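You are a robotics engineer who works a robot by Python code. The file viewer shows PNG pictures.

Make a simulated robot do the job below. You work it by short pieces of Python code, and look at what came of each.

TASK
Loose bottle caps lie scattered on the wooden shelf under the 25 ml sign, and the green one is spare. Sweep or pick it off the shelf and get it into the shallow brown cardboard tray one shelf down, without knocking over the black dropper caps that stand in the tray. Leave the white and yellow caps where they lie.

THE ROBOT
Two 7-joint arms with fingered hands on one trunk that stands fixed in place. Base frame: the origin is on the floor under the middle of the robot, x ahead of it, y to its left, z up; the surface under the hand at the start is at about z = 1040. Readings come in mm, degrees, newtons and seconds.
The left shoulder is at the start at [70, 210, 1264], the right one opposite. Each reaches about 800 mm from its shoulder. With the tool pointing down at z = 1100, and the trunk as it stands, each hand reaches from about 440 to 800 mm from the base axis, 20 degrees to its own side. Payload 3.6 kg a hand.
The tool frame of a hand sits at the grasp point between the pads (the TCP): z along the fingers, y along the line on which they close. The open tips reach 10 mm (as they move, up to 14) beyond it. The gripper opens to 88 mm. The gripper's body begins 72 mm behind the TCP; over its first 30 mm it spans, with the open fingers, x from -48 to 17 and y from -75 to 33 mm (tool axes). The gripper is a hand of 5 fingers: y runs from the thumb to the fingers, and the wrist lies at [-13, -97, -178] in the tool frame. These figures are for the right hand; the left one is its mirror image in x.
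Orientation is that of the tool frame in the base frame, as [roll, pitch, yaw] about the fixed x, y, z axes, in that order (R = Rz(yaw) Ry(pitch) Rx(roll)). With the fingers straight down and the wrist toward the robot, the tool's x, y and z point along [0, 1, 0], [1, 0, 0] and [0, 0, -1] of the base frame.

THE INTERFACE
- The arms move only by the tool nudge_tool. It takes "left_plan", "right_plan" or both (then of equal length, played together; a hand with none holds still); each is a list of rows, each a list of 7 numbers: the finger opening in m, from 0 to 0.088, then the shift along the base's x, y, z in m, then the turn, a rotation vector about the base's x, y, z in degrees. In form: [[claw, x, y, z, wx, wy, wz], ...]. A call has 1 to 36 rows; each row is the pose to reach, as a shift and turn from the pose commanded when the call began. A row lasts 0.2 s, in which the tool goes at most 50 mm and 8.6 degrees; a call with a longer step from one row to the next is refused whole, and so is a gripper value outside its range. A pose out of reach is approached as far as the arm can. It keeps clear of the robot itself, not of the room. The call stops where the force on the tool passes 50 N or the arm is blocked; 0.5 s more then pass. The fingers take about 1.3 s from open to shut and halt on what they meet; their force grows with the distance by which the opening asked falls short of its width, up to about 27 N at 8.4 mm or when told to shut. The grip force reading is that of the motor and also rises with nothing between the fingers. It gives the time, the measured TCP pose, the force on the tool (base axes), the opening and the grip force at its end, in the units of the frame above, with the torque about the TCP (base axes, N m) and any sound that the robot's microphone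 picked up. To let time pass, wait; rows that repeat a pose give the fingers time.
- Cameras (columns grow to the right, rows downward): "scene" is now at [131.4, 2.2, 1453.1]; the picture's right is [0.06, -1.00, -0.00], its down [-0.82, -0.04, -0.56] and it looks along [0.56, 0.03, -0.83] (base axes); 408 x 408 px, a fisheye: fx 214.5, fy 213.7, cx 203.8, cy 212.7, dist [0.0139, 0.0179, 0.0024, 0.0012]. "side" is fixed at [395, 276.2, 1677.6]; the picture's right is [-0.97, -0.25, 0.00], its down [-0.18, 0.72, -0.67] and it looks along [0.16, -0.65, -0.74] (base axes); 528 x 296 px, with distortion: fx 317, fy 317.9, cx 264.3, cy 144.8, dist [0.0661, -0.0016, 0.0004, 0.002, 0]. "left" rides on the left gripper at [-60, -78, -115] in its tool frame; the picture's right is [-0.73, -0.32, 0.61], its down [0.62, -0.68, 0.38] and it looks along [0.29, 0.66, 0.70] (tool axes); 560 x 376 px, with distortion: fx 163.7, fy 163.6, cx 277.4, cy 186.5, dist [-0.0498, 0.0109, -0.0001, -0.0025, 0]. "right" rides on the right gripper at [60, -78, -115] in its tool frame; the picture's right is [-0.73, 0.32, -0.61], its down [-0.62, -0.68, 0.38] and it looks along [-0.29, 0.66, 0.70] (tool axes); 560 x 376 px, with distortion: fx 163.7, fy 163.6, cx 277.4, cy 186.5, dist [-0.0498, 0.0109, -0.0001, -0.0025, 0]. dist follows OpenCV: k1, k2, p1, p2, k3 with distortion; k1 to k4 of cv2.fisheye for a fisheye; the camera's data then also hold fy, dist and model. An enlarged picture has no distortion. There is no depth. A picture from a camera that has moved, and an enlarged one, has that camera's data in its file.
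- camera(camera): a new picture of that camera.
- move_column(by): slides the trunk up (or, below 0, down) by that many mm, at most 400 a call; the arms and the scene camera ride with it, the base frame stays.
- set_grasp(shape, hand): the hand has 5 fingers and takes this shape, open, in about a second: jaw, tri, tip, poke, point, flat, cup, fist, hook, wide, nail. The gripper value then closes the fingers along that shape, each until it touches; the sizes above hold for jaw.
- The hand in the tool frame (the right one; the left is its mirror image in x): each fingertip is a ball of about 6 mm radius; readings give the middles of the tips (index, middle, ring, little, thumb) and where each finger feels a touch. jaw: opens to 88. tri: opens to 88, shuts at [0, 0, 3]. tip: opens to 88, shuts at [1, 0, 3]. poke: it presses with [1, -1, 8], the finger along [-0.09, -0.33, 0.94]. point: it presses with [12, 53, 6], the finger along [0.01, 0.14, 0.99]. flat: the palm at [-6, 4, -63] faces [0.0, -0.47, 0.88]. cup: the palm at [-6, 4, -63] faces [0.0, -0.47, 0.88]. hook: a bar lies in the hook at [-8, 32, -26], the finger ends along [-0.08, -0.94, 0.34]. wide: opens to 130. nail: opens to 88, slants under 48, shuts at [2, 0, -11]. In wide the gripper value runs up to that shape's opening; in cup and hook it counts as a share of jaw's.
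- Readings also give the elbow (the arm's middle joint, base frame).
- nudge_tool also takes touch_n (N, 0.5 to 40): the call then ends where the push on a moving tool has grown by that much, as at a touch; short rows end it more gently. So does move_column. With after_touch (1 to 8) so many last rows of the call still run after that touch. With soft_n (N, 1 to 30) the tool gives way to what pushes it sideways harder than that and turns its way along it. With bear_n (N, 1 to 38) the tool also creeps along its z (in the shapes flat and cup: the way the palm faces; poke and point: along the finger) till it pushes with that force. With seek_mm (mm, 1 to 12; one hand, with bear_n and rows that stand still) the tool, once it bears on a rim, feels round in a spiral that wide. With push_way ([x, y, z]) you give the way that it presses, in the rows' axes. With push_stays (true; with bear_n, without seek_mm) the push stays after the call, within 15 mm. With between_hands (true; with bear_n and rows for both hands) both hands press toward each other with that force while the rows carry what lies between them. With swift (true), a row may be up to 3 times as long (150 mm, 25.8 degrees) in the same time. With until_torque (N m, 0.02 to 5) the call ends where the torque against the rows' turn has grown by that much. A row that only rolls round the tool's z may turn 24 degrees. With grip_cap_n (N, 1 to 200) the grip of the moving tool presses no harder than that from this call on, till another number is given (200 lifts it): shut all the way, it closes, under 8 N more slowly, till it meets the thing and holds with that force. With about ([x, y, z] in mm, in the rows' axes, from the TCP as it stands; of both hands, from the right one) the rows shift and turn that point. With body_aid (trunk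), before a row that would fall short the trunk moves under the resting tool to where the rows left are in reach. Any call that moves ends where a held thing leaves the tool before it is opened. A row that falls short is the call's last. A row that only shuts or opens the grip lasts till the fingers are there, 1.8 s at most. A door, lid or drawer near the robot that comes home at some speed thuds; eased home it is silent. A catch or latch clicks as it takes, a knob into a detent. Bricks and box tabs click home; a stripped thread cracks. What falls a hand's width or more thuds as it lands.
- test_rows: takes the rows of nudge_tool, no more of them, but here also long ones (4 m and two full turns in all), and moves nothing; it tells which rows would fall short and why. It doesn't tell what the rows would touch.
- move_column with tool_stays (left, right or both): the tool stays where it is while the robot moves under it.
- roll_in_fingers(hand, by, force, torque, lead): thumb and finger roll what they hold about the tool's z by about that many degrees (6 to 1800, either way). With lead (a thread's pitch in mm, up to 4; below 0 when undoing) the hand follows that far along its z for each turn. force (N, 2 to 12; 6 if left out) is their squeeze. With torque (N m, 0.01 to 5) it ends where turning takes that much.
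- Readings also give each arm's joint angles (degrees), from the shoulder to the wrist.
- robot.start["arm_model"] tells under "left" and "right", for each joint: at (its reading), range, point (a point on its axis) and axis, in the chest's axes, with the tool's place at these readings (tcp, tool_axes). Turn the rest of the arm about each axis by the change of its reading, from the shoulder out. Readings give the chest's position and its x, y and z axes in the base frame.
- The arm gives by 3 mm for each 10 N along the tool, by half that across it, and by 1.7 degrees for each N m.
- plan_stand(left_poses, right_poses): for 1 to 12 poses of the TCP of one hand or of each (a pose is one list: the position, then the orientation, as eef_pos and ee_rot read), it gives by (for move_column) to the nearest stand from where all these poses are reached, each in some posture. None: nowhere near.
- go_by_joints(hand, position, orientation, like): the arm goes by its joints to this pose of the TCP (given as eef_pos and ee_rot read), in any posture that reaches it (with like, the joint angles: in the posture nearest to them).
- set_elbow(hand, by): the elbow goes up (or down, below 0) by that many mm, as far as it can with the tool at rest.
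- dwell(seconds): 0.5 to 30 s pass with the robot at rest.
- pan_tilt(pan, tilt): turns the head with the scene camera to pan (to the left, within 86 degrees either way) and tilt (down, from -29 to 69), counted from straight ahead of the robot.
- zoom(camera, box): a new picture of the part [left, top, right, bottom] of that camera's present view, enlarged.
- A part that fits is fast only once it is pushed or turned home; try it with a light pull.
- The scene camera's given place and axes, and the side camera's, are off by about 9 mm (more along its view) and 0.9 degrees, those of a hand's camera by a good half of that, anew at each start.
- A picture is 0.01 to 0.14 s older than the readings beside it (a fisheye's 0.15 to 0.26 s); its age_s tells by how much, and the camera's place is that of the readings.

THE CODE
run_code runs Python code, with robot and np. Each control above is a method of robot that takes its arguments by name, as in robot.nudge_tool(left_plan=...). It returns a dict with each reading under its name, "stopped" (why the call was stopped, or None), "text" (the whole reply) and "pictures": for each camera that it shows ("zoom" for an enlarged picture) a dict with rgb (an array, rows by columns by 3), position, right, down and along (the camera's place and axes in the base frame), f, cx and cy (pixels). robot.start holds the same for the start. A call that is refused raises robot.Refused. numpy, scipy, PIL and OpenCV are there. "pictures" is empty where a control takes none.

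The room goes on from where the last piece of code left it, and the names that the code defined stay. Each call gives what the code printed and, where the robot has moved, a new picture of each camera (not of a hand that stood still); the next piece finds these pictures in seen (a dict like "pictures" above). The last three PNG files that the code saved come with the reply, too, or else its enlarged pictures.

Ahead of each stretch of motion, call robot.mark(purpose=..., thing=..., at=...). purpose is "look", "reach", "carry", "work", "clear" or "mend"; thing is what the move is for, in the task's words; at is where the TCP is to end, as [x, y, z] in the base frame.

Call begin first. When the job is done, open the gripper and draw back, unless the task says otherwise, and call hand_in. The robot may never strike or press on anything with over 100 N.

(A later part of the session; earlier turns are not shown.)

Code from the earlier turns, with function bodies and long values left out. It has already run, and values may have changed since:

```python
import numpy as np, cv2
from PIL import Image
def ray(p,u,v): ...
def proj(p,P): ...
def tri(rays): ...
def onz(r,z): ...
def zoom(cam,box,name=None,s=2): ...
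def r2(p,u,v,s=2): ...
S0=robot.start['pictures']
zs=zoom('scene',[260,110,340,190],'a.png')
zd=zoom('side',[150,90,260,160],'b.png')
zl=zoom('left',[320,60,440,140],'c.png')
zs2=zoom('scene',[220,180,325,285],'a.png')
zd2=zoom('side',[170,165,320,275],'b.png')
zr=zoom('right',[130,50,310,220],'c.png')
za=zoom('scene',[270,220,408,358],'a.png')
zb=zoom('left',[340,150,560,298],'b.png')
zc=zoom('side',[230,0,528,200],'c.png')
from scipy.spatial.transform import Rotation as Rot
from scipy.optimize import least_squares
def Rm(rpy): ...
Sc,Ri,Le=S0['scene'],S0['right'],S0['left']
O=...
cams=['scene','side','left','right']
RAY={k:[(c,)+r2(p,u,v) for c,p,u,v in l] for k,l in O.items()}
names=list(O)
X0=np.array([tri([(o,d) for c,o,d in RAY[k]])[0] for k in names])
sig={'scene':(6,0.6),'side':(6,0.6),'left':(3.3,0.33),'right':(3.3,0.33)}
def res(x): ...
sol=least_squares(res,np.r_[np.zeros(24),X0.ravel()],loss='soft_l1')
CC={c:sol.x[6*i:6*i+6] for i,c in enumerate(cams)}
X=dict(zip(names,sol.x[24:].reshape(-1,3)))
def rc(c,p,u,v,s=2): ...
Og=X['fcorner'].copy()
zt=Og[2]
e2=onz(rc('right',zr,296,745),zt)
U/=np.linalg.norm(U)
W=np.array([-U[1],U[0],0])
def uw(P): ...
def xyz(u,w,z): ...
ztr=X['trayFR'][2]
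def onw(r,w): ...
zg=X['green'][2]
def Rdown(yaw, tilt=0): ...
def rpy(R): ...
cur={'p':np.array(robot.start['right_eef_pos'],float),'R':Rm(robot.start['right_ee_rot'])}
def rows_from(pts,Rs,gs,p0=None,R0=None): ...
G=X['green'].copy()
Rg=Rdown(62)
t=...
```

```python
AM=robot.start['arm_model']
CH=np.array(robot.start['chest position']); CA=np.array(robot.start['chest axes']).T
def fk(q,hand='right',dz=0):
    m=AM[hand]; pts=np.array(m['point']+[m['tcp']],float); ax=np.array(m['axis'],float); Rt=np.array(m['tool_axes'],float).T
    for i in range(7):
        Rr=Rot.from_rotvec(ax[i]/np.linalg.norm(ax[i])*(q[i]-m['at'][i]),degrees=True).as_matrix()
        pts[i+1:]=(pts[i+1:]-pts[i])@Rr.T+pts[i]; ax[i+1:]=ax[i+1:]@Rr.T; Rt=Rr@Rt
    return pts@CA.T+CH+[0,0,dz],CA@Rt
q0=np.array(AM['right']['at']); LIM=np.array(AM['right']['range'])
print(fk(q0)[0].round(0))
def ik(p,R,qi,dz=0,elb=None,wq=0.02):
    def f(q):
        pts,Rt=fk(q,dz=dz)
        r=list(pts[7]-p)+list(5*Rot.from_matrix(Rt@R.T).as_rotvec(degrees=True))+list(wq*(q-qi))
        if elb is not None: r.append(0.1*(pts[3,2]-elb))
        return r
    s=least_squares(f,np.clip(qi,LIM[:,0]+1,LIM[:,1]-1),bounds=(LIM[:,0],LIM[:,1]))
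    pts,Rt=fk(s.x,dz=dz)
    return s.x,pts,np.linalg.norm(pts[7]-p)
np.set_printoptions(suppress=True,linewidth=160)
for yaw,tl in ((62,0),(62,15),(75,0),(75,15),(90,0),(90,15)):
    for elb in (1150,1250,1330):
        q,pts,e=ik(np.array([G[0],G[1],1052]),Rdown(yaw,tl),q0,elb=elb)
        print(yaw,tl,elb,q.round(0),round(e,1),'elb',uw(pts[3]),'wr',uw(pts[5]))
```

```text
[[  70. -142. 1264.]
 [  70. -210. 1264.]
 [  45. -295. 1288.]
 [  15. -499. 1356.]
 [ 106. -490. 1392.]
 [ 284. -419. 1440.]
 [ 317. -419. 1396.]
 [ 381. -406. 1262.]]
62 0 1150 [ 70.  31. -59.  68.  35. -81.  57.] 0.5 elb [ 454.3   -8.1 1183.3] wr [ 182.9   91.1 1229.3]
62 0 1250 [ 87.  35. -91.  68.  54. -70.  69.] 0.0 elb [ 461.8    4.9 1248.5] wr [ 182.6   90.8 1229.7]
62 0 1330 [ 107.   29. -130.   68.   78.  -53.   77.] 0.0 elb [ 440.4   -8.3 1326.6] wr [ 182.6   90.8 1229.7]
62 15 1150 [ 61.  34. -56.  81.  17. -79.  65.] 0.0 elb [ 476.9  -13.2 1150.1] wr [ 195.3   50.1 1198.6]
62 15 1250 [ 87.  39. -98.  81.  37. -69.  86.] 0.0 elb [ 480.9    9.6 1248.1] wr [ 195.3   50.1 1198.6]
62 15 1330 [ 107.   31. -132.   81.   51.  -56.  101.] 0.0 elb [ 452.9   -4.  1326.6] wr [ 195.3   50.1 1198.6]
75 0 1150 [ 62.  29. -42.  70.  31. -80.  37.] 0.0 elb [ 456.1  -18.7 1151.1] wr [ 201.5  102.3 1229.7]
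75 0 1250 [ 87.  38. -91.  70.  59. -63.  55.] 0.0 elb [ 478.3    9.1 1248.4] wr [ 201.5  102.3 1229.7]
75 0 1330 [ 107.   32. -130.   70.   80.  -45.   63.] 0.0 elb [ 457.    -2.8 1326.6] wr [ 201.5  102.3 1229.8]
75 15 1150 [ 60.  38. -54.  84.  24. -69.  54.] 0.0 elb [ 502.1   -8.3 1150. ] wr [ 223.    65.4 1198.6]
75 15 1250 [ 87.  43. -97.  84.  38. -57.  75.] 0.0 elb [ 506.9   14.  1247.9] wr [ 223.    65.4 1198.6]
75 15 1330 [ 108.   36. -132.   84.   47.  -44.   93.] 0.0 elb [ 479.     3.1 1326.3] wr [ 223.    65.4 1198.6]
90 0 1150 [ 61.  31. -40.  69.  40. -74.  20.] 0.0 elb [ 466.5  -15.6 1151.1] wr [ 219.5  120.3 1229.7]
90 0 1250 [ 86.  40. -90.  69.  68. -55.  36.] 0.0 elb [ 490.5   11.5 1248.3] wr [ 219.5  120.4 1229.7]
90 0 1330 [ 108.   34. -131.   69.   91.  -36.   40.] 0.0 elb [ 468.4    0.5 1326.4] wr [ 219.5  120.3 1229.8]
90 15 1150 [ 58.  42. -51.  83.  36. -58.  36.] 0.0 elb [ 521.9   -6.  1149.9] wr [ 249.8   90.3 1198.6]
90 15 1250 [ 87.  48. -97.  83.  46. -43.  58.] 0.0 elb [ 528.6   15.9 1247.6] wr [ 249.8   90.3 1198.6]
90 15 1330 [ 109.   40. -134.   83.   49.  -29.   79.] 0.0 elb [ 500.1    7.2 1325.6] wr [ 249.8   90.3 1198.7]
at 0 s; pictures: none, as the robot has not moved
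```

```python
def uwv(P):
    P=np.atleast_2d(P); return np.c_[(P-Og)@U,(P-Og)@W,P[:,2]]
BOX={'shelf':([0,0,1020],[865,296,1041]),'upper':([0,0,1488],[865,296,1510]),'divL':([-40,-5,0],[0,296,2000]),'divR':([865,-5,0],[905,296,2000]),
     'box':([465,-12,575],[812,222,733]),'low':([0,0,550],[865,296,576]),'wall':([0,296,0],[865,320,2000])}
def dbox(P,b):
    lo,hi=np.array(b[0]),np.array(b[1]); return np.linalg.norm(np.maximum(np.maximum(lo-P,P-hi),0),axis=1)
qL=np.array(AM['left']['at'])
def spheres(q,dz=0,hand='right'):
    pts,R=fk(q,hand,dz); sh,el,wr,t=pts[1],pts[3],pts[5],pts[7]; m=1 if hand=='right' else -1
    S=[]
    for a in np.linspace(0,1,7): S.append(('upper',sh+(el-sh)*a,55))
    S.append(('elbow',el,65))
    for a in np.linspace(0,1,9): S.append(('fore',el+(wr-el)*a,48))
    S.append(('hand',t+R@[-13*m,-64,-134],45));S.append(('hand',t+R@[-13*m,-30,-90],42));S.append(('hand',t+R@[-13*m,10,-65],35))
    S.append(('cam',t+R@[60*m,-78,-115],30))
    S.append(('tip',t+R@[-8*m,(30 if hand=='right' else 50),-12],20));S.append(('tip',t+R@[0,(-30 if hand=='right' else -50),-5],12))
    return S
def clear(q,dz=0,skip=()):
    S=spheres(q,dz); Pp=np.array([s[1] for s in S]); r=np.array([s[2] for s in S]); Q=uwv(Pp); out=[]
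    for k,b in BOX.items():
        d=dbox(Q,b)-r
        for i,s in enumerate(S):
            if s[0] in skip: d[i]=999
        i=d.argmin(); out.append((round(d[i]),k,S[i][0]))
    SL=spheres(qL,dz,'left'); PL=np.array([s[1] for s in SL]); rL=np.array([s[2] for s in SL])
    D=np.linalg.norm(Pp[:,None]-PL[None],axis=2)-r[:,None]-rL[None]; i,j=np.unravel_index(D.argmin(),D.shape)
    out.append((round(D[i,j]),'L'+SL[j][0],S[i][0]))
    return sorted(out)[:3]
def show(q,dz=0,skip=()):
    pts,R=fk(q,dz=dz); print(q.round(0),'tcp',uw(pts[7]).round(0),'elb',uw(pts[3]).round(0),clear(q,dz,skip))
qp,_,e=ik(np.array([G[0],G[1],1115]),Rdown(70),np.array([80,35,-75,70,50,-68,55]),elb=1250)
print('approach',e)
for a in np.linspace(0,1,11): show(q0+(qp-q0)*a)
print('place options')
for dz in (-200,-260,-320):
  for yaw in (45,60,75):
    for w_ in (125,200):
      best=None
      for elb in (820,860,900,940):
        q,pts,e=ik(xyz(345,w_,588),Rdown(yaw),np.array([30,40,-40,70,40,-50,50]),dz=dz,elb=elb)
        c=clear(q,dz,('tip',))
        c=[x for x in c if x[1]!='low']
        if e<1 and (best is None or c[0][0]>best[0][0][0]): best=(c,q,uw(pts[3]))
      if best: print(dz,yaw,w_,best[1].round(0),best[2].round(0),best[0])
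```

```text
approach 0.00047212442995703784
[ 45. 112. -21. 121. 103. -70.  23.] tcp [ 462.   68. 1262.] elb [ 787. -124. 1356.] [(0, 'upper', 'fore'), (78, 'divR', 'elbow'), (177, 'wall', 'hand')]
[ 49. 104. -26. 115.  98. -70.  26.] tcp [ 452.   99. 1245.] elb [ 778.  -99. 1324.] [(21, 'upper', 'fore'), (63, 'divR', 'elbow'), (143, 'wall', 'hand')]
[ 53.  97. -32. 110.  93. -71.  29.] tcp [ 436.  127. 1224.] elb [ 761.  -74. 1296.] [(45, 'upper', 'fore'), (60, 'divR', 'elbow'), (112, 'wall', 'hand')]
[ 57.  89. -37. 105.  88. -72.  32.] tcp [ 412.  150. 1200.] elb [ 738.  -51. 1271.] [(69, 'upper', 'fore'), (70, 'divR', 'elbow'), (87, 'wall', 'hand')]
[ 61.  81. -43. 100.  83. -72.  35.] tcp [ 381.  168. 1175.] elb [ 708.  -31. 1252.] [(67, 'wall', 'hand'), (93, 'upper', 'fore'), (94, 'divR', 'elbow')]
[ 65.  74. -48.  95.  78. -73.  38.] tcp [ 345.  180. 1152.] elb [ 674.  -13. 1238.] [(54, 'wall', 'hand'), (98, 'shelf', 'tip'), (114, 'upper', 'fore')]
[ 69.  66. -54.  90.  73. -74.  41.] tcp [ 305.  186. 1133.] elb [ 636.    1. 1229.] [(47, 'wall', 'hand'), (78, 'shelf', 'tip'), (130, 'upper', 'fore')]
[ 73.  59. -59.  85.  68. -74.  44.] tcp [ 263.  189. 1118.] elb [ 595.   10. 1227.] [(45, 'wall', 'hand'), (64, 'shelf', 'tip'), (142, 'upper', 'fore')]
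[ 77.  51. -65.  80.  63. -75.  47.] tcp [ 221.  188. 1110.] elb [ 553.   15. 1230.] [(49, 'wall', 'hand'), (56, 'shelf', 'tip'), (148, 'upper', 'fore')]
[ 81.  44. -71.  75.  58. -76.  50.] tcp [ 181.  184. 1108.] elb [ 511.   14. 1238.] [(56, 'shelf', 'tip'), (56, 'wall', 'hand'), (137, 'divL', 'cam')]
[ 85.  36. -76.  70.  53. -76.  53.] tcp [ 142.  180. 1115.] elb [ 470.    7. 1250.] [(66, 'shelf', 'tip'), (66, 'wall', 'tip'), (91, 'divL', 'cam')]
place options
-200 45 125 [ 36.  52. -68.  87.  18. -65.  98.] [610. -40. 899.] [(31, 'box', 'fore'), (62, 'shelf', 'elbow')]
-200 45 200 [ 40.  47. -66.  68.  24. -55.  85.] [580. -34. 899.] [(36, 'box', 'fore'), (51, 'wall', 'hand')]
-200 60 125 [ 30.  55. -63.  88.  17. -54.  83.] [630. -46. 899.] [(21, 'box', 'fore'), (64, 'shelf', 'elbow')]
-200 60 200 [ 37.  50. -62.  69.  26. -45.  69.] [598. -37. 899.] [(24, 'box', 'fore'), (48, 'wall', 'hand')]
-200 75 125 [ 44.  60. -84.  87.  21. -39.  81.] [630. -24. 938.] [(15, 'box', 'fore'), (21, 'shelf', 'elbow')]
-200 75 200 [ 51.  55. -87.  68.  38. -28.  63.] [597. -15. 938.] [(17, 'box', 'fore'), (19, 'shelf', 'elbow')]
-260 45 125 [ 54.  59. -86.  97.  27. -69. 103.] [616. -11. 898.] [(30, 'box', 'fore'), (58, 'shelf', 'elbow')]
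-260 45 200 [ 57.  56. -85.  79.  33. -59.  92.] [595.  -6. 898.] [(33, 'box', 'fore'), (51, 'wall', 'hand')]
-260 60 125 [ 48.  63. -81.  98.  25. -58.  89.] [638. -18. 898.] [(20, 'box', 'fore'), (58, 'shelf', 'elbow')]
-260 60 200 [ 53.  59. -81.  81.  34. -48.  77.] [614. -10. 898.] [(22, 'box', 'fore'), (48, 'wall', 'hand')]
-260 75 125 [  67.   66. -105.   98.   27.  -42.   85.] [636.  -5. 936.] [(15, 'box', 'fore'), (19, 'shelf', 'elbow')]
-260 75 200 [  70.   61. -107.   79.   42.  -31.   70.] [610.   2. 937.] [(16, 'box', 'fore'), (18, 'shelf', 'elbow')]
-320 45 125 [  76.   63. -106.  105.   36.  -70.  106.] [618.   4. 897.] [(30, 'box', 'fore'), (58, 'shelf', 'elbow')]
-320 45 200 [  77.   60. -105.   88.   42.  -60.   95.] [602.   8. 897.] [(32, 'box', 'fore'), (51, 'wall', 'hand')]
-320 60 125 [  73.   68. -103.  106.   33.  -60.   93.] [642.  -3. 897.] [(20, 'box', 'fore'), (58, 'shelf', 'elbow')]
-320 60 200 [  75.   64. -103.   89.   42.  -50.   81.] [622.   3. 897.] [(21, 'box', 'fore'), (48, 'wall', 'hand')]
-320 75 125 [  94.   67. -130.  106.   34.  -43.   88.] [638.   2. 936.] [(14, 'box', 'fore'), (19, 'shelf', 'elbow')]
-320 75 200 [  94.   62. -130.   88.   48.  -31.   73.] [614.   9. 936.] [(16, 'box', 'fore'), (19, 'shelf', 'elbow')]
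at 0 s; pictures: none, as the robot has not moved
```

```python
def simpath(q,poses,dz=0,verbose=True,step=1,skip=()):
    for i,(p,R) in enumerate(poses):
        for _ in range(2): q,pts,e=ik(np.array(p),R,q,dz=dz,wq=0.02)
        if verbose and (i%step==0 or i==len(poses)-1):
            print(round(e),end=' '); show(q,dz,skip)
    return q
from scipy.interpolate import CubicSpline, PchipInterpolator
def curve(wps,n):
    wps=np.array(wps,float); d=np.r_[0,np.cumsum(np.linalg.norm(np.diff(wps[:,:3],axis=0),axis=1))]
    cs=PchipInterpolator(d,wps); s=np.linspace(0,1,n+1)[1:]
    return cs(s*d[-1])
qg,_,e=ik(np.array([G[0],G[1],1052]),Rdown(72),qp,elb=1230); show(qg)
for wps in ([[142,180,1052,72],[146,172,1080,72],[240,-20,1085,88],[290,-80,1050,92],[345,-90,900,80]],
            [[142,180,1052,72],[146,172,1080,72],[300,-20,1085,95],[400,-70,1040,100],[400,-90,900,85]]):
    c=curve(wps,16)
    simpath(qg,[(xyz(*x[:3]),Rdown(x[3])) for x in c]); print()
```

```text
[ 82.  37. -82.  70.  53. -68.  56.] tcp [ 142.  180. 1052.] elb [ 475.    7. 1230.] [(3, 'shelf', 'tip'), (66, 'wall', 'tip'), (94, 'divL', 'cam')]
0 [ 84.  39. -81.  74.  54. -72.  56.] tcp [ 146.  172. 1080.] elb [ 482.   10. 1242.] [(31, 'shelf', 'tip'), (74, 'wall', 'tip'), (99, 'divL', 'cam')]
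0 [ 84.  41. -81.  80.  53. -73.  59.] tcp [ 154.  155. 1082.] elb [ 496.   12. 1242.] [(33, 'shelf', 'tip'), (91, 'wall', 'tip'), (107, 'divL', 'cam')]
0 [ 83.  45. -81.  88.  53. -75.  61.] tcp [ 164.  131. 1083.] elb [ 513.   14. 1241.] [(34, 'shelf', 'tip'), (115, 'wall', 'hand'), (121, 'divL', 'cam')]
0 [ 83.  48. -81.  97.  53. -77.  64.] tcp [ 178.  102. 1084.] elb [ 532.   16. 1241.] [(35, 'shelf', 'tip'), (130, 'Ltip', 'cam'), (139, 'divL', 'cam')]
0 [ 83.  51. -81. 106.  53. -78.  66.] tcp [ 192.   69. 1084.] elb [ 550.   16. 1241.] [(35, 'shelf', 'tip'), (122, 'Ltip', 'cam'), (160, 'divL', 'cam')]
0 [ 82.  54. -81. 115.  53. -80.  68.] tcp [ 208.   36. 1085.] elb [ 567.   15. 1241.] [(36, 'shelf', 'tip'), (118, 'Ltip', 'cam'), (176, 'divL', 'tip')]
0 [ 82.  57. -81. 122.  53. -81.  70.] tcp [ 225.    6. 1085.] elb [ 581.   14. 1242.] [(36, 'shelf', 'tip'), (106, 'Ltip', 'cam'), (181, 'upper', 'elbow')]
0 [ 85.  60. -84. 129.  53. -81.  74.] tcp [ 241.  -21. 1085.] elb [ 593.   13. 1251.] [(36, 'shelf', 'tip'), (104, 'Ltip', 'cam'), (172, 'upper', 'elbow')]
0 [ 86.  62. -88. 136.  52. -81.  77.] tcp [ 259.  -48. 1078.] elb [ 604.   11. 1254.] [(33, 'shelf', 'tip'), (114, 'Ltip', 'cam'), (169, 'upper', 'elbow')]
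0 [ 85.  64. -90. 142.  48. -81.  80.] tcp [ 278.  -71. 1063.] elb [ 616.    8. 1250.] [(36, 'shelf', 'tip'), (137, 'Ltip', 'cam'), (173, 'upper', 'elbow')]
5 [ 82.  66. -91. 144.  45. -80.  81.] tcp [ 290.  -78. 1045.] elb [ 626.    5. 1241.] [(34, 'shelf', 'tip'), (157, 'Ltip', 'cam'), (174, 'divR', 'elbow')]
11 [ 76.  67. -91. 144.  40. -79.  81.] tcp [ 299.  -77. 1023.] elb [ 635.    1. 1228.] [(31, 'shelf', 'tip'), (165, 'divR', 'elbow'), (177, 'Ltip', 'cam')]
13 [ 68.  68. -90. 144.  33. -78.  82.] tcp [310. -78. 996.] elb [ 644.   -4. 1212.] [(29, 'shelf', 'hand'), (156, 'divR', 'elbow'), (199, 'Ltip', 'fore')]
10 [ 60.  69. -90. 144.  25. -78.  86.] tcp [323. -83. 966.] elb [ 653.  -11. 1195.] [(31, 'shelf', 'hand'), (147, 'divR', 'elbow'), (223, 'Ltip', 'fore')]
0 [ 55.  68. -93. 144.  16. -79.  92.] tcp [338. -90. 937.] elb [ 658.  -16. 1182.] [(41, 'shelf', 'hand'), (143, 'divR', 'elbow'), (241, 'upper', 'elbow')]
0 [ 50.  66. -96. 139.   9. -79.  98.] tcp [345. -90. 900.] elb [ 652.  -20. 1164.] [(57, 'shelf', 'hand'), (148, 'divR', 'elbow'), (207, 'box', 'tip')]

0 [ 84.  39. -81.  74.  54. -72.  56.] tcp [ 147.  170. 1080.] elb [ 483.   10. 1242.] [(31, 'shelf', 'tip'), (75, 'wall', 'tip'), (99, 'divL', 'cam')]
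0 [ 84.  42. -81.  81.  54. -73.  59.] tcp [ 157.  153. 1082.] elb [ 500.   13. 1242.] [(33, 'shelf', 'tip'), (93, 'wall', 'tip'), (112, 'divL', 'cam')]
0 [ 83.  47. -81.  91.  54. -75.  61.] tcp [ 174.  128. 1083.] elb [ 524.   15. 1241.] [(34, 'shelf', 'tip'), (118, 'wall', 'hand'), (133, 'divL', 'cam')]
0 [ 83.  52. -81. 101.  54. -76.  62.] tcp [ 194.   98. 1084.] elb [ 552.   16. 1242.] [(35, 'shelf', 'tip'), (139, 'Ltip', 'cam'), (147, 'wall', 'hand')]
0 [ 82.  57. -81. 111.  55. -76.  63.] tcp [ 218.   66. 1084.] elb [ 580.   14. 1242.] [(35, 'shelf', 'tip'), (141, 'Ltip', 'cam'), (178, 'upper', 'fore')]
0 [ 82.  62. -80. 120.  55. -75.  63.] tcp [ 243.   35. 1085.] elb [ 609.    9. 1244.] [(36, 'shelf', 'tip'), (136, 'Ltip', 'cam'), (179, 'upper', 'elbow')]
0 [ 81.  68. -80. 129.  56. -75.  63.] tcp [ 270.    7. 1085.] elb [ 636.    2. 1247.] [(36, 'shelf', 'tip'), (140, 'Ltip', 'cam'), (164, 'divR', 'elbow')]
0 [ 81.  73. -80. 136.  57. -74.  62.] tcp [ 295.  -16. 1085.] elb [ 663.   -7. 1250.] [(36, 'shelf', 'tip'), (137, 'divR', 'elbow'), (151, 'Lcam', 'fore')]
0 [ 80.  80. -80. 142.  57. -71.  61.] tcp [ 324.  -34. 1082.] elb [ 694.  -22. 1254.] [(34, 'shelf', 'tip'), (107, 'divR', 'elbow'), (170, 'Lcam', 'fore')]
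16 [ 79.  87. -82. 144.  59. -65.  55.] tcp [ 354.  -36. 1070.] elb [ 728.  -44. 1259.] [(21, 'shelf', 'tip'), (77, 'divR', 'elbow'), (168, 'upper', 'elbow')]
30 [ 75.  94. -84. 144.  60. -58.  48.] tcp [ 381.  -34. 1050.] elb [ 756.  -67. 1265.] [(2, 'shelf', 'tip'), (60, 'divR', 'elbow'), (168, 'upper', 'elbow')]
36 [ 71.  96. -85. 144.  56. -53.  48.] tcp [ 390.  -38. 1028.] elb [ 762.  -73. 1266.] [(-6, 'shelf', 'tip'), (58, 'divR', 'elbow'), (168, 'upper', 'elbow')]
37 [ 64.  94. -86. 144.  45. -51.  56.] tcp [389. -45. 999.] elb [ 755.  -66. 1261.] [(-2, 'shelf', 'hand'), (61, 'divR', 'elbow'), (171, 'upper', 'elbow')]
35 [ 53.  90. -86. 144.  30. -52.  69.] tcp [390. -56. 963.] elb [ 743.  -56. 1248.] [(1, 'shelf', 'hand'), (67, 'divR', 'elbow'), (182, 'upper', 'elbow')]
24 [ 43.  85. -85. 144.  13. -58.  82.] tcp [393. -72. 927.] elb [ 729.  -48. 1223.] [(26, 'shelf', 'hand'), (78, 'divR', 'elbow'), (204, 'upper', 'elbow')]
0 [ 37.  79. -88. 144.   2. -68.  93.] tcp [400. -90. 900.] elb [ 716.  -44. 1196.] [(57, 'shelf', 'hand'), (89, 'divR', 'elbow'), (182, 'box', 'tip')]
at 0 s; pictures: none, as the robot has not moved
```

```python
c=curve([[142,180,1052,72],[146,172,1082,72],[185,40,1088,84],[225,-75,1085,92]],10)
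qA=simpath(qg,[(xyz(*x[:3]),Rdown(x[3])) for x in c],step=3); print()
for B,yaw,elb in (((370,-100,860),80,1085),((360,-110,850),80,1070)):
    qB,pts,e=ik(xyz(*B),Rdown(yaw),np.array([20,70,-60,130,10,-70,80]),elb=elb); print('B',e)
    for a in np.linspace(0,1,9): show(qA+(qB-qA)*a)
    print('column')
    for dz in (-60,-130,-190): show(qB,dz)
    dz=-190
    c=curve([[B[0],B[1],B[2]+dz,yaw],[352,20,660,62],[345,130,645,48],[345,160,620,46],[345,160,588,46]],10)
    simpath(qB,[(xyz(*x[:3]),Rdown(x[3])) for x in c],dz=dz); print()
```

```text
0 [ 84.  39. -81.  73.  54. -72.  56.] tcp [ 146.  173. 1082.] elb [ 481.    9. 1242.] [(33, 'shelf', 'tip'), (73, 'wall', 'tip'), (98, 'divL', 'cam')]
0 [ 84.  47. -81.  96.  54. -77.  63.] tcp [ 168.   98. 1087.] elb [ 524.   15. 1242.] [(38, 'shelf', 'tip'), (122, 'Ltip', 'cam'), (132, 'divL', 'cam')]
0 [ 83.  52. -82. 117.  53. -81.  70.] tcp [ 196.    7. 1088.] elb [ 552.   16. 1243.] [(39, 'shelf', 'tip'), (94, 'Ltip', 'cam'), (162, 'divL', 'tip')]
0 [ 94.  53. -95. 134.  54. -81.  83.] tcp [ 225.  -75. 1085.] elb [ 557.   16. 1277.] [(54, 'shelf', 'tip'), (84, 'Ltip', 'cam'), (146, 'upper', 'elbow')]

B 0.011561637235738156
[ 94.  53. -95. 134.  54. -81.  83.] tcp [ 225.  -75. 1085.] elb [ 557.   16. 1277.] [(54, 'shelf', 'tip'), (84, 'Ltip', 'cam'), (146, 'upper', 'elbow')]
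[ 82.  54. -89. 134.  47. -80.  82.] tcp [ 223.  -83. 1053.] elb [ 562.   15. 1236.] [(41, 'shelf', 'tip'), (109, 'Ltip', 'cam'), (187, 'upper', 'elbow')]
[ 69.  54. -82. 134.  40. -79.  81.] tcp [ 226.  -89. 1022.] elb [ 573.    8. 1197.] [(42, 'shelf', 'tip'), (131, 'Ltip', 'fore'), (197, 'divL', 'tip')]
[ 57.  55. -76. 135.  33. -79.  81.] tcp [234. -93. 992.] elb [ 589.   -4. 1162.] [(37, 'shelf', 'hand'), (156, 'Ltip', 'fore'), (207, 'divL', 'tip')]
[ 45.  56. -70. 135.  26. -78.  80.] tcp [249. -96. 962.] elb [ 610.  -20. 1132.] [(29, 'shelf', 'elbow'), (186, 'Ltip', 'fore'), (190, 'divR', 'elbow')]
[ 32.  56. -63. 135.  19. -77.  79.] tcp [270. -97. 933.] elb [ 634.  -40. 1109.] [(14, 'shelf', 'elbow'), (168, 'divR', 'elbow'), (218, 'Ltip', 'fore')]
[ 20.  57. -57. 136.  12. -76.  78.] tcp [298. -98. 906.] elb [ 662.  -62. 1094.] [(17, 'shelf', 'elbow'), (146, 'divR', 'elbow'), (243, 'box', 'tip')]
[  7.  58. -51. 136.   4. -75.  78.] tcp [331. -99. 881.] elb [ 690.  -86. 1086.] [(32, 'shelf', 'elbow'), (128, 'divR', 'elbow'), (203, 'box', 'tip')]
[ -5.  59. -44. 136.  -3. -75.  77.] tcp [ 370. -100.  860.] elb [ 718. -109. 1086.] [(53, 'shelf', 'elbow'), (115, 'divR', 'elbow'), (164, 'box', 'tip')]
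column
[ -5.  59. -44. 136.  -3. -75.  77.] tcp [ 370. -100.  800.] elb [ 718. -109. 1026.] [(44, 'shelf', 'elbow'), (115, 'divR', 'elbow'), (125, 'box', 'tip')]
[ -5.  59. -44. 136.  -3. -75.  77.] tcp [ 370. -100.  730.] elb [ 718. -109.  956.] [(61, 'shelf', 'elbow'), (96, 'box', 'hand'), (115, 'divR', 'elbow')]
[ -5.  59. -44. 136.  -3. -75.  77.] tcp [ 370. -100.  670.] elb [ 718. -109.  896.] [(81, 'box', 'hand'), (100, 'shelf', 'elbow'), (108, 'low', 'tip')]
0 [ -2.  58. -42. 132.   1. -75.  78.] tcp [364. -70. 668.] elb [ 710. -105.  893.] [(68, 'box', 'hand'), (92, 'low', 'tip'), (99, 'shelf', 'elbow')]
0 [  0.  57. -40. 128.   4. -76.  78.] tcp [359. -40. 666.] elb [ 701. -101.  889.] [(55, 'box', 'hand'), (82, 'low', 'tip'), (100, 'shelf', 'elbow')]
0 [  3.  55. -38. 123.   6. -76.  78.] tcp [355. -10. 663.] elb [692. -97. 885.] [(49, 'box', 'hand'), (79, 'low', 'tip'), (101, 'shelf', 'elbow')]
0 [  6.  54. -37. 118.   8. -76.  78.] tcp [352.  20. 660.] elb [681. -93. 881.] [(51, 'box', 'hand'), (76, 'low', 'tip'), (102, 'shelf', 'elbow')]
0 [  9.  52. -36. 112.  10. -76.  78.] tcp [349.  51. 657.] elb [669. -89. 877.] [(55, 'box', 'hand'), (73, 'low', 'tip'), (104, 'shelf', 'elbow')]
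0 [ 12.  50. -35. 106.  11. -75.  77.] tcp [347.  82. 654.] elb [654. -85. 873.] [(59, 'box', 'hand'), (70, 'low', 'tip'), (105, 'shelf', 'elbow')]
0 [ 15.  48. -34.  99.  12. -74.  76.] tcp [345. 112. 649.] elb [639. -81. 870.] [(61, 'box', 'fore'), (65, 'low', 'tip'), (105, 'shelf', 'elbow')]
0 [ 19.  46. -34.  91.  12. -72.  75.] tcp [345. 140. 641.] elb [624. -77. 868.] [(56, 'box', 'fore'), (57, 'low', 'tip'), (106, 'shelf', 'elbow')]
0 [ 21.  43. -35.  83.  11. -67.  74.] tcp [345. 160. 619.] elb [608. -77. 862.] [(35, 'low', 'tip'), (41, 'box', 'fore'), (86, 'wall', 'tip')]
0 [ 21.  40. -36.  77.   9. -62.  75.] tcp [345. 160. 588.] elb [598. -83. 853.] [(4, 'low', 'tip'), (19, 'box', 'fore'), (86, 'wall', 'tip')]

B 0.009434682581088248
[ 94.  53. -95. 134.  54. -81.  83.] tcp [ 225.  -75. 1085.] elb [ 557.   16. 1277.] [(54, 'shelf', 'tip'), (84, 'Ltip', 'cam'), (146, 'upper', 'elbow')]
[ 82.  53. -89. 134.  47. -80.  82.] tcp [ 221.  -83. 1053.] elb [ 560.   15. 1236.] [(41, 'shelf', 'tip'), (108, 'Ltip', 'fore'), (187, 'upper', 'elbow')]
[ 70.  53. -83. 134.  39. -80.  81.] tcp [ 222.  -90. 1021.] elb [ 568.    8. 1196.] [(43, 'shelf', 'tip'), (128, 'Ltip', 'fore'), (194, 'divL', 'tip')]
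[ 58.  54. -77. 134.  32. -79.  81.] tcp [229. -95. 990.] elb [ 582.   -4. 1160.] [(40, 'shelf', 'hand'), (153, 'Ltip', 'fore'), (203, 'divL', 'tip')]
[ 45.  54. -71. 134.  25. -78.  80.] tcp [242. -99. 959.] elb [ 601.  -20. 1129.] [(25, 'shelf', 'elbow'), (183, 'Ltip', 'fore'), (199, 'divR', 'elbow')]
[ 33.  54. -65. 134.  17. -78.  79.] tcp [ 262. -102.  929.] elb [ 624.  -41. 1103.] [(9, 'shelf', 'elbow'), (178, 'divR', 'elbow'), (215, 'Ltip', 'fore')]
[ 21.  55. -59. 134.  10. -77.  78.] tcp [ 288. -104.  900.] elb [ 651.  -64. 1085.] [(13, 'shelf', 'elbow'), (157, 'divR', 'elbow'), (248, 'Ltip', 'fore')]
[  9.  55. -53. 134.   2. -76.  78.] tcp [ 321. -107.  873.] elb [ 679.  -89. 1074.] [(30, 'shelf', 'elbow'), (139, 'divR', 'elbow'), (207, 'box', 'tip')]
[ -3.  55. -47. 134.  -5. -76.  77.] tcp [ 360. -110.  850.] elb [ 708. -115. 1071.] [(54, 'shelf', 'elbow'), (127, 'divR', 'elbow'), (167, 'box', 'tip')]
column
[ -3.  55. -47. 134.  -5. -76.  77.] tcp [ 360. -110.  790.] elb [ 708. -115. 1011.] [(50, 'shelf', 'elbow'), (127, 'divR', 'elbow'), (131, 'box', 'tip')]
[ -3.  55. -47. 134.  -5. -76.  77.] tcp [ 360. -110.  720.] elb [ 708. -115.  941.] [(75, 'shelf', 'elbow'), (105, 'box', 'hand'), (127, 'divR', 'elbow')]
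[ -3.  55. -47. 134.  -5. -76.  77.] tcp [ 360. -110.  660.] elb [ 708. -115.  881.] [(95, 'box', 'hand'), (106, 'low', 'tip'), (115, 'shelf', 'elbow')]
0 [ -1.  56. -44. 131.  -1. -76.  78.] tcp [358. -79. 660.] elb [ 704. -108.  884.] [(77, 'box', 'hand'), (88, 'low', 'tip'), (109, 'shelf', 'elbow')]
0 [  1.  56. -42. 128.   2. -76.  79.] tcp [356. -48. 660.] elb [ 698. -102.  885.] [(61, 'box', 'hand'), (77, 'low', 'tip'), (105, 'shelf', 'elbow')]
0 [  3.  55. -40. 123.   6. -76.  79.] tcp [354. -16. 660.] elb [691. -97. 885.] [(51, 'box', 'hand'), (76, 'low', 'tip'), (102, 'shelf', 'elbow')]
0 [  6.  54. -38. 119.   8. -76.  79.] tcp [352.  15. 660.] elb [683. -92. 883.] [(51, 'box', 'hand'), (76, 'low', 'tip'), (100, 'shelf', 'elbow')]
0 [  9.  53. -36. 113.  10. -76.  78.] tcp [350.  46. 659.] elb [671. -88. 880.] [(55, 'box', 'hand'), (75, 'low', 'tip'), (100, 'shelf', 'elbow')]
0 [ 12.  51. -36. 107.  12. -75.  78.] tcp [348.  79. 656.] elb [657. -84. 876.] [(59, 'box', 'hand'), (72, 'low', 'tip'), (102, 'shelf', 'elbow')]
0 [ 16.  48. -35. 100.  12. -74.  77.] tcp [346. 110. 650.] elb [641. -80. 872.] [(62, 'box', 'fore'), (66, 'low', 'tip'), (103, 'shelf', 'elbow')]
0 [ 19.  46. -35.  92.  13. -72.  75.] tcp [345. 138. 642.] elb [626. -76. 869.] [(57, 'box', 'fore'), (58, 'low', 'tip'), (104, 'shelf', 'elbow')]
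0 [ 21.  43. -36.  83.  12. -67.  74.] tcp [345. 160. 619.] elb [609. -76. 864.] [(35, 'low', 'tip'), (42, 'box', 'fore'), (86, 'wall', 'tip')]
0 [ 21.  40. -37.  77.   9. -62.  75.] tcp [345. 160. 588.] elb [598. -82. 854.] [(4, 'low', 'tip'), (20, 'box', 'fore'), (86, 'wall', 'tip')]
at 0 s; pictures: none, as the robot has not moved
```

```python
def minclear(qa,qb,n=13,dz=0):
    return min(clear(qa+(qb-qa)*a,dz)[0] for a in np.linspace(0,1,n))
import itertools
resu=[]
for Au,Aw,Az,Ay in ((225,-75,1085,92),(260,-80,1070,92),(280,-85,1050,85)):
    c=curve([[142,180,1052,72],[146,172,1082,72],[(146+Au)/2,30,1088,84],[Au,Aw,Az,Ay]],8)
    qA=simpath(qg,[(xyz(*x[:3]),Rdown(x[3])) for x in c],verbose=False); show(qA)
    for Bu,Bw,Bz,By,elb in itertools.product((380,410),(-90,-130),(850,890),(85,105),(1090,1130)):
        qB,pts,e=ik(xyz(Bu,Bw,Bz),Rdown(By),np.array([0,70,-50,135,0,-70,75]),elb=elb)
        if e>1: continue
        m1=minclear(qA,qB,9); m2=min(clear(qB,dz)[0] for dz in (-40,-80,-120,-160,-200))
        resu.append((min(m1[0],m2[0]),(Au,Aw,Az,Ay),(Bu,Bw,Bz,By,elb),m1,m2,qB.round(0),uw(pts[3]).round(0)))
resu.sort(key=lambda r:-r[0])
for r in resu[:14]: print(r)
```

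```text
[ 94.  53. -95. 134.  54. -81.  83.] tcp [ 225.  -75. 1085.] elb [ 557.   16. 1277.] [(54, 'shelf', 'tip'), (84, 'Ltip', 'cam'), (146, 'upper', 'elbow')]
[ 91.  59. -95. 140.  50. -81.  83.] tcp [ 260.  -80. 1070.] elb [ 590.   13. 1266.] [(48, 'shelf', 'tip'), (119, 'Ltip', 'cam'), (157, 'upper', 'elbow')]
[ 101.   58. -111.  144.   46.  -81.   97.] tcp [ 280.  -85. 1050.] elb [ 587.   13. 1289.] [(41, 'shelf', 'tip'), (134, 'upper', 'elbow'), (139, 'Ltip', 'cam')]
(36, (260, -80, 1070, 92), (380, -130, 890, 105, 1130), (36, 'shelf', 'elbow'), (38, 'shelf', 'elbow'), array([-15.,  68., -34., 143.,   6., -59.,  57.]), array([ 749., -102., 1131.]))
(35, (280, -85, 1050, 85), (380, -130, 890, 105, 1130), (35, 'shelf', 'elbow'), (38, 'shelf', 'elbow'), array([-15.,  68., -34., 143.,   6., -59.,  57.]), array([ 749., -102., 1131.]))
(34, (260, -80, 1070, 92), (380, -90, 890, 105, 1130), (34, 'shelf', 'elbow'), (45, 'shelf', 'elbow'), array([-21.,  66., -21., 139.,  16., -54.,  48.]), array([ 756., -110., 1131.]))
(34, (280, -85, 1050, 85), (410, -90, 850, 85, 1130), (34, 'shelf', 'elbow'), (41, 'shelf', 'elbow'), array([-17.,  68., -37., 136.,  -4., -62.,  78.]), array([ 752., -106., 1131.]))
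(32, (260, -80, 1070, 92), (410, -90, 890, 85, 1130), (32, 'shelf', 'elbow'), (49, 'box', 'hand'), array([-28.,  66., -20., 143.,   3., -66.,  70.]), array([ 766., -123., 1131.]))
(32, (260, -80, 1070, 92), (410, -130, 850, 105, 1130), (32, 'shelf', 'elbow'), (65, 'shelf', 'elbow'), array([-30.,  66., -26., 138.,  -1., -49.,  56.]), array([ 771., -130., 1132.]))
(32, (280, -85, 1050, 85), (380, -90, 890, 105, 1130), (32, 'shelf', 'elbow'), (45, 'shelf', 'elbow'), array([-21.,  66., -21., 139.,  16., -54.,  48.]), array([ 756., -110., 1131.]))
(31, (260, -80, 1070, 92), (380, -90, 850, 105, 1130), (34, 'shelf', 'hand'), (31, 'shelf', 'elbow'), array([-11.,  68., -37., 132.,   8., -48.,  56.]), array([ 742.,  -96., 1131.]))
(31, (260, -80, 1070, 92), (410, -90, 850, 85, 1130), (31, 'shelf', 'hand'), (41, 'shelf', 'elbow'), array([-17.,  68., -37., 136.,  -4., -62.,  78.]), array([ 752., -106., 1131.]))
(31, (280, -85, 1050, 85), (380, -90, 850, 105, 1130), (37, 'shelf', 'elbow'), (31, 'shelf', 'elbow'), array([-11.,  68., -37., 132.,   8., -48.,  56.]), array([ 742.,  -96., 1131.]))
(30, (260, -80, 1070, 92), (410, -90, 850, 105, 1130), (30, 'shelf', 'elbow'), (43, 'box', 'hand'), array([-33.,  64., -16., 133.,  10., -45.,  47.]), array([ 774., -134., 1131.]))
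(30, (280, -85, 1050, 85), (410, -90, 890, 85, 1130), (30, 'shelf', 'elbow'), (49, 'box', 'hand'), array([-28.,  66., -20., 143.,   3., -66.,  70.]), array([ 766., -123., 1131.]))
(30, (280, -85, 1050, 85), (410, -130, 850, 105, 1130), (30, 'shelf', 'elbow'), (65, 'shelf', 'elbow'), array([-30.,  66., -26., 138.,  -1., -49.,  56.]), array([ 771., -130., 1132.]))
(29, (225, -75, 1085, 92), (380, -90, 850, 105, 1130), (29, 'shelf', 'hand'), (31, 'shelf', 'elbow'), array([-11.,  68., -37., 132.,   8., -48.,  56.]), array([ 742.,  -96., 1131.]))
at 0 s; pictures: none, as the robot has not moved
```

```python
def upd(r,pr=True):
    global last
    last=r
    cur['p']=np.array(r['right_eef_pos'],float); cur['R']=Rm(r['right_ee_rot']); cur['q']=np.array(r['right_joint angles'],float)
    cur['dz']=r['chest position'][2]-CH[2]
    if pr: print(r['text']); print('tcp uw',uw(cur['p']),'elbow uw',uw(r['right_elbow'])); show(cur['q'],cur['dz'])
pp=np.array([G[0]-6,G[1]+2,1112.]); Rg=Rdown(72)
qp,pts,e=ik(pp,Rg,qp,elb=1255); show(qp); print(minclear(q0+(qp-q0)*0.1,qp))
robot.mark(purpose='reach',thing='green cap',at=[float(G[0]),float(G[1]),1052.0])
r=robot.set_grasp(shape='tri',hand='right'); upd(r,False); print(r['right_fingertips'])
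r=robot.go_by_joints(hand='right',position=[float(a) for a in pp],orientation=[float(a) for a in rpy(Rg)],like=[float(a) for a in qp]); upd(r)
```

```text
[ 87.  38. -79.  72.  56. -74.  54.] tcp [ 145.  174. 1112.] elb [ 478.    9. 1255.] [(63, 'shelf', 'tip'), (72, 'wall', 'tip'), (97, 'divL', 'cam')]
(22, 'upper', 'fore')
[[6.7, 49.0, 2.5], [-6.5, 49.7, 2.7], [-20.5, -5.9, -41.9], [-30.5, -7.7, -46.6], [0.6, -49.8, 1.1]]
time: 4.1
left_eef_pos: [474.4, -20.7, 1291.1]
left_ee_rot: [-179.9, -0.1, 90.2]
left_contact_force: [0.7, 0.4, 0.9]
left_ft_torque: [-0.03, 0.02, 0.01]
left_finger_gap: 87.5
left_grip_force: 0.1
left_shape: jaw
left_fingertips: [[-5.0, 49.4, 1.5], [9.4, 50.4, 3.7], [22.9, 49.9, 0.1], [36.3, 48.5, -15.9], [0.2, -50.1, 0.2]]
left_joint angles: [132.7, 17.6, -100.4, 101.6, -86.5, 80.5, -96.7]
left_elbow: [290.8, 276.2, 1468.3]
right_eef_pos: [681.5, -258.7, 1112.5]
right_ee_rot: [-179.9, -0.1, 72.0]
right_contact_force: [0.1, 0.8, 0.6]
right_ft_torque: [-0.01, -0.03, 0.02]
right_finger_gap: 86.4
right_grip_force: 0.1
right_shape: tri
right_fingertips: [[6.7, 49.0, 2.5], [-6.5, 49.7, 2.7], [-20.2, -6.0, -46.3], [-31.2, -7.2, -51.6], [0.6, -49.8, 1.1]]
right_joint angles: [86.9, 38.9, -80.3, 74.1, 55.7, -74.4, 55.2]
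right_elbow: [325.5, -378.7, 1262.0]
trunk travel left (down, up): [-800.0, 140.0]
chest position: [3.7, -1.5, 1269.9]
chest axes: [[1.0, 0.0, -0.0032], [0.0, 1.0, 0.0008], [0.0032, -0.0008, 1.0]]
head pan, tilt: [3.2, 55.5]
tcp uw [ 144.7  174.3 1112.5] elbow uw [ 482.    9. 1262.]
[ 87.  39. -80.  74.  56. -74.  55.] tcp [ 147.  170. 1116.] elb [ 482.   10. 1261.] [(67, 'shelf', 'tip'), (76, 'wall', 'tip'), (99, 'divL', 'cam')]
at 4 s; pictures: scene, right, side
```

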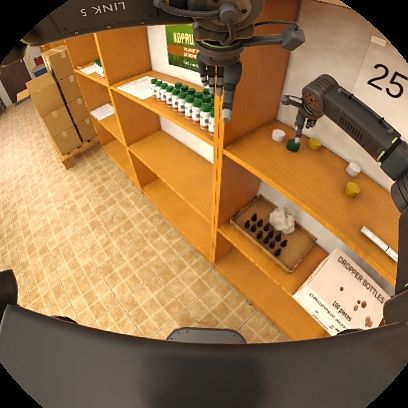

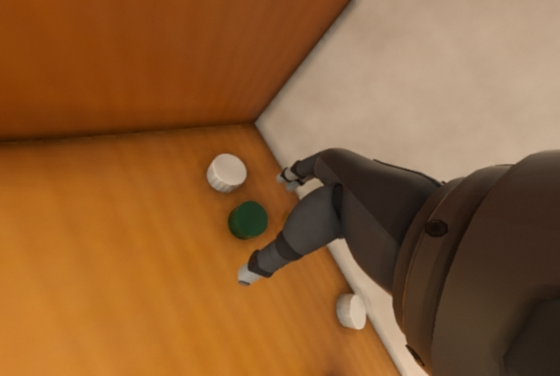

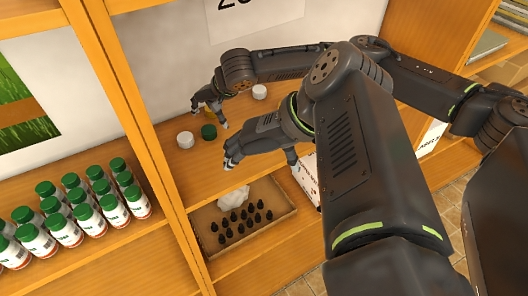

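```python
h1=zoom('right',[180,110,340,300],'a.png')
s1=zoom('side',[160,75,260,155],'b.png')
c1=zoom('scene',[262,92,332,162],'c.png')
tips=np.array(last['right_fingertips'])@cur['R'].T+cur['p']
print(tips.round(1))
def projc(c,p,P,s=2):
    q=dict(p); Rr=Rot.from_rotvec(CC[c][3:],degrees=True)
    q['position']=np.array(p['position'])+CC[c][:3]
    for k in ('right','down','along'): q[k]=Rr.apply(p[k])
    return ((proj(q,P)+0.5)*s-0.5).round(0)
print('hand raw',((proj(h1,np.vstack([tips[[0,1,4]],G,X['white'],X['corner']]))+.5)*2-.5).round(0))
print('side',projc('side',s1,np.vstack([tips[[0,1,4]],G])))
print('scene',projc('scene',c1,np.vstack([tips[[0,1,4]],G])))
```

```text
[[ 730.2 -267.5 1109.9]
 [ 726.8 -280.2 1109.7]
 [ 669.6 -276.2 1158.8]
 [ 665.1 -286.3 1164.1]
 [ 634.3 -242.7 1111.5]]
hand raw [[656. 271.]
 [688. 298.]
 [529. 635.]
 [530. 444.]
 [443. 252.]
 [539.  67.]]
side [[390. 276.]
 [413. 254.]
 [625. 368.]
 [516. 403.]]
scene [[350. 431.]
 [389. 437.]
 [345. 587.]
 [309. 618.]]
at 4 s; pictures: a.png, b.png, c.png
```

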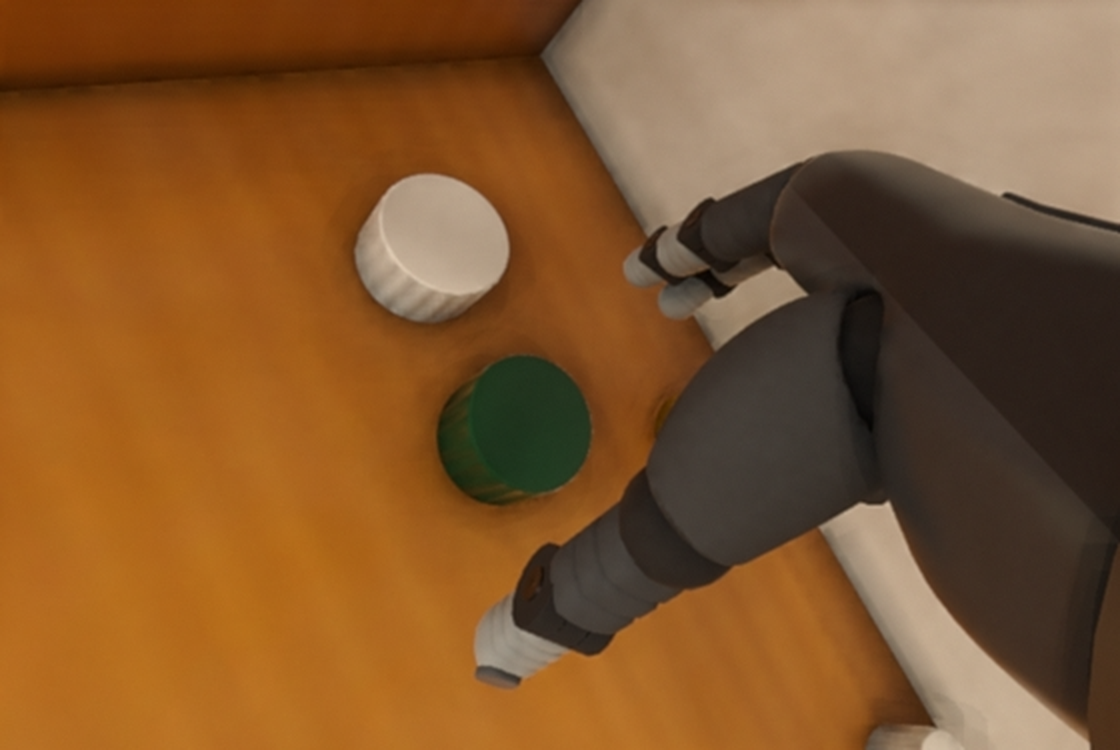

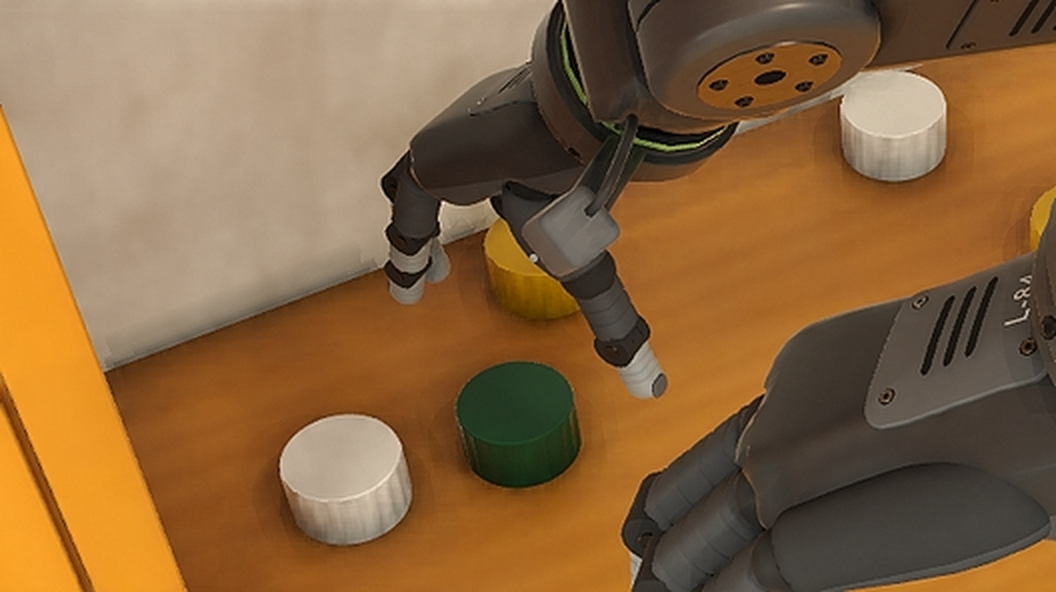

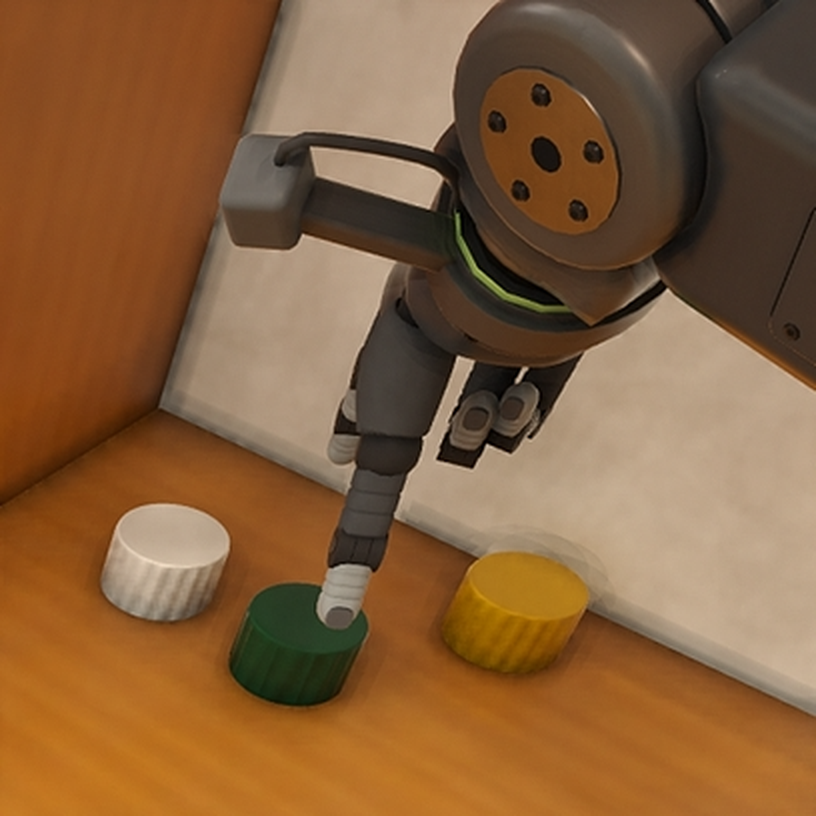

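```python
O['green']+=[('right',h1,530,424),('side',s1,516,404),('scene',c1,308,617)]
O['white']+=[('right',h1,444,234),('side',s1,342,459),('scene',c1,171,536)]
O['yellow']+=[('scene',c1,528,584)]
O['corner']+=[('right',h1,542,55),('scene',c1,159,408)]
KN=[(tips[0].copy(),[('right',h1,644,267),('side',s1,407,286),('scene',c1,345,445)]),
    (tips[1].copy(),[('right',h1,678,300),('side',s1,433,265)]),
    (tips[4].copy(),[('right',h1,503,651),('side',s1,646,379),('scene',c1,340,604)])]
def Rc(p): return np.array([p['right'],p['down'],p['along']]).T
def corr(c,p,o,d,C=None):
    C=CC if C is None else C; R=Rc(p)
    return o+R@C[c][:3],Rot.from_rotvec(R@C[c][3:],degrees=True).apply(d)
def bundle():
    global CC,X
    names=list(O)
    RAY={k:[(c,p)+r2(p,u,v) for c,p,u,v in l] for k,l in O.items()}
    KR=[(Pk,[(c,p)+r2(p,u,v) for c,p,u,v in l]) for Pk,l in KN]
    X0=np.array([tri([(o,d) for c,p,o,d in RAY[k]])[0] for k in names])
    def res(x):
        C={c:x[6*i:6*i+6] for i,c in enumerate(cams)}
        Xs=x[25:].reshape(-1,3); r=[x[24]/3]
        for c in cams: r+=list(C[c][:3]/sig[c][0])+list(C[c][3:]/sig[c][1])
        for k,Pk in zip(names,Xs):
            for c,p,o,d in RAY[k]:
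                o2,d2=corr(c,p,o,d,C); L=np.linalg.norm(Pk-o2)
                r+=list(np.cross(Pk-o2,d2)/np.hypot(0.002*L,0.7))
        for Pk,l in KR:
            for c,p,o,d in l:
                o2,d2=corr(c,p,o,d,C); r+=list(np.cross(Pk-[0,0,x[24]]-o2,d2)/1.5)
        g=lambda k:Xs[names.index(k)]
        r.append((g('corner')[2]-g('fcorner')[2])); r.append((g('corner')[2]-1040)/5)
        for a in ('white','yellow','white2'): r.append(g('green')[2]-g(a)[2])
        r.append(g('trayFL')[2]-g('trayFR')[2])
        return np.array(r)
    sol=least_squares(res,np.r_[np.zeros(25),X0.ravel()],loss='soft_l1',max_nfev=40)
    CC={c:sol.x[6*i:6*i+6] for i,c in enumerate(cams)}; X=dict(zip(names,sol.x[25:].reshape(-1,3)))
    print('cost',sol.cost,'tipoff',sol.x[24])
    for c in cams: print(c,CC[c].round(2))
    for k in names: print(k,X[k].round(1),uw(X[k]))
def rc(c,p,u,v,s=2): return corr(c,p,*r2(p,u,v,s))
bundle()
print(tri([r2(zr,614,305),r2(h1,530,424)]), onz(r2(h1,530,424),1063))
```

```text
cost 16.606140955944348 tipoff 0.43389036196288644
scene [ 1.6   5.01  5.46  0.97 -0.07  0.96]
side [-6.21 -2.4  -7.19 -0.71 -0.03  0.44]
left [ 0.72 -2.98 -0.44  0.32  0.   -0.64]
right [3.39 0.36 2.46 0.24 0.03 0.15]
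green [ 695.9 -263.9 1062.1] [ 138.1  188.1 1062.1]
white [ 747.1 -222.8 1062.2] [  72.8  195.  1062.2]
yellow [ 717.3 -349.2 1062.5] [ 182.9  263.8 1062.5]
white2 [ 604.6 -462.1 1062.2] [ 342.4  264.6 1062.2]
yellow2 [ 516.8 -413.2 1056.9] [ 370.4  168.1 1056.9]
corner [ 882.  -247.2 1040.1] [  -5.9  307.2 1040.1]
fcorner [ 669.5  -34.  1040.1] [  -5.     6.2 1040.1]
trayFL [699.7 -94.4 593.5] [ 16.1  70.3 593.5]
trayFR [ 433.9 -355.3  593.5] [388.5  68.6 593.5]
dropF6 [ 532.2 -305.2  618.2] [283.4 102.3 618.2]
dropB6 [ 578.8 -344.7  614.1] [278.1 163.1 614.1]
dropF1 [ 679.7 -175.   614.5] [ 87.  113.5 614.5]
dropB1 [ 721.1 -211.6  615.3] [ 83.4 168.7 615.3]
boxFLb [ 330.3 -357.2  576.2] [463.5  -3.  576.2]
boxFLt [ 328.8 -360.2  726.2] [466.6  -1.9 726.2]
sign [ 718.4 -411.  1226.5] [ 225.6  308.4 1226.5]
pen [ 384.3 -399.1 1043.8] [ 454.6   64.8 1043.8]
(array([ 695.4, -262.1, 1057.3]), [0.3, 0.3]) [ 693.3 -259.5 1063. ]
at 4 s; pictures: none, as the robot has not moved
```

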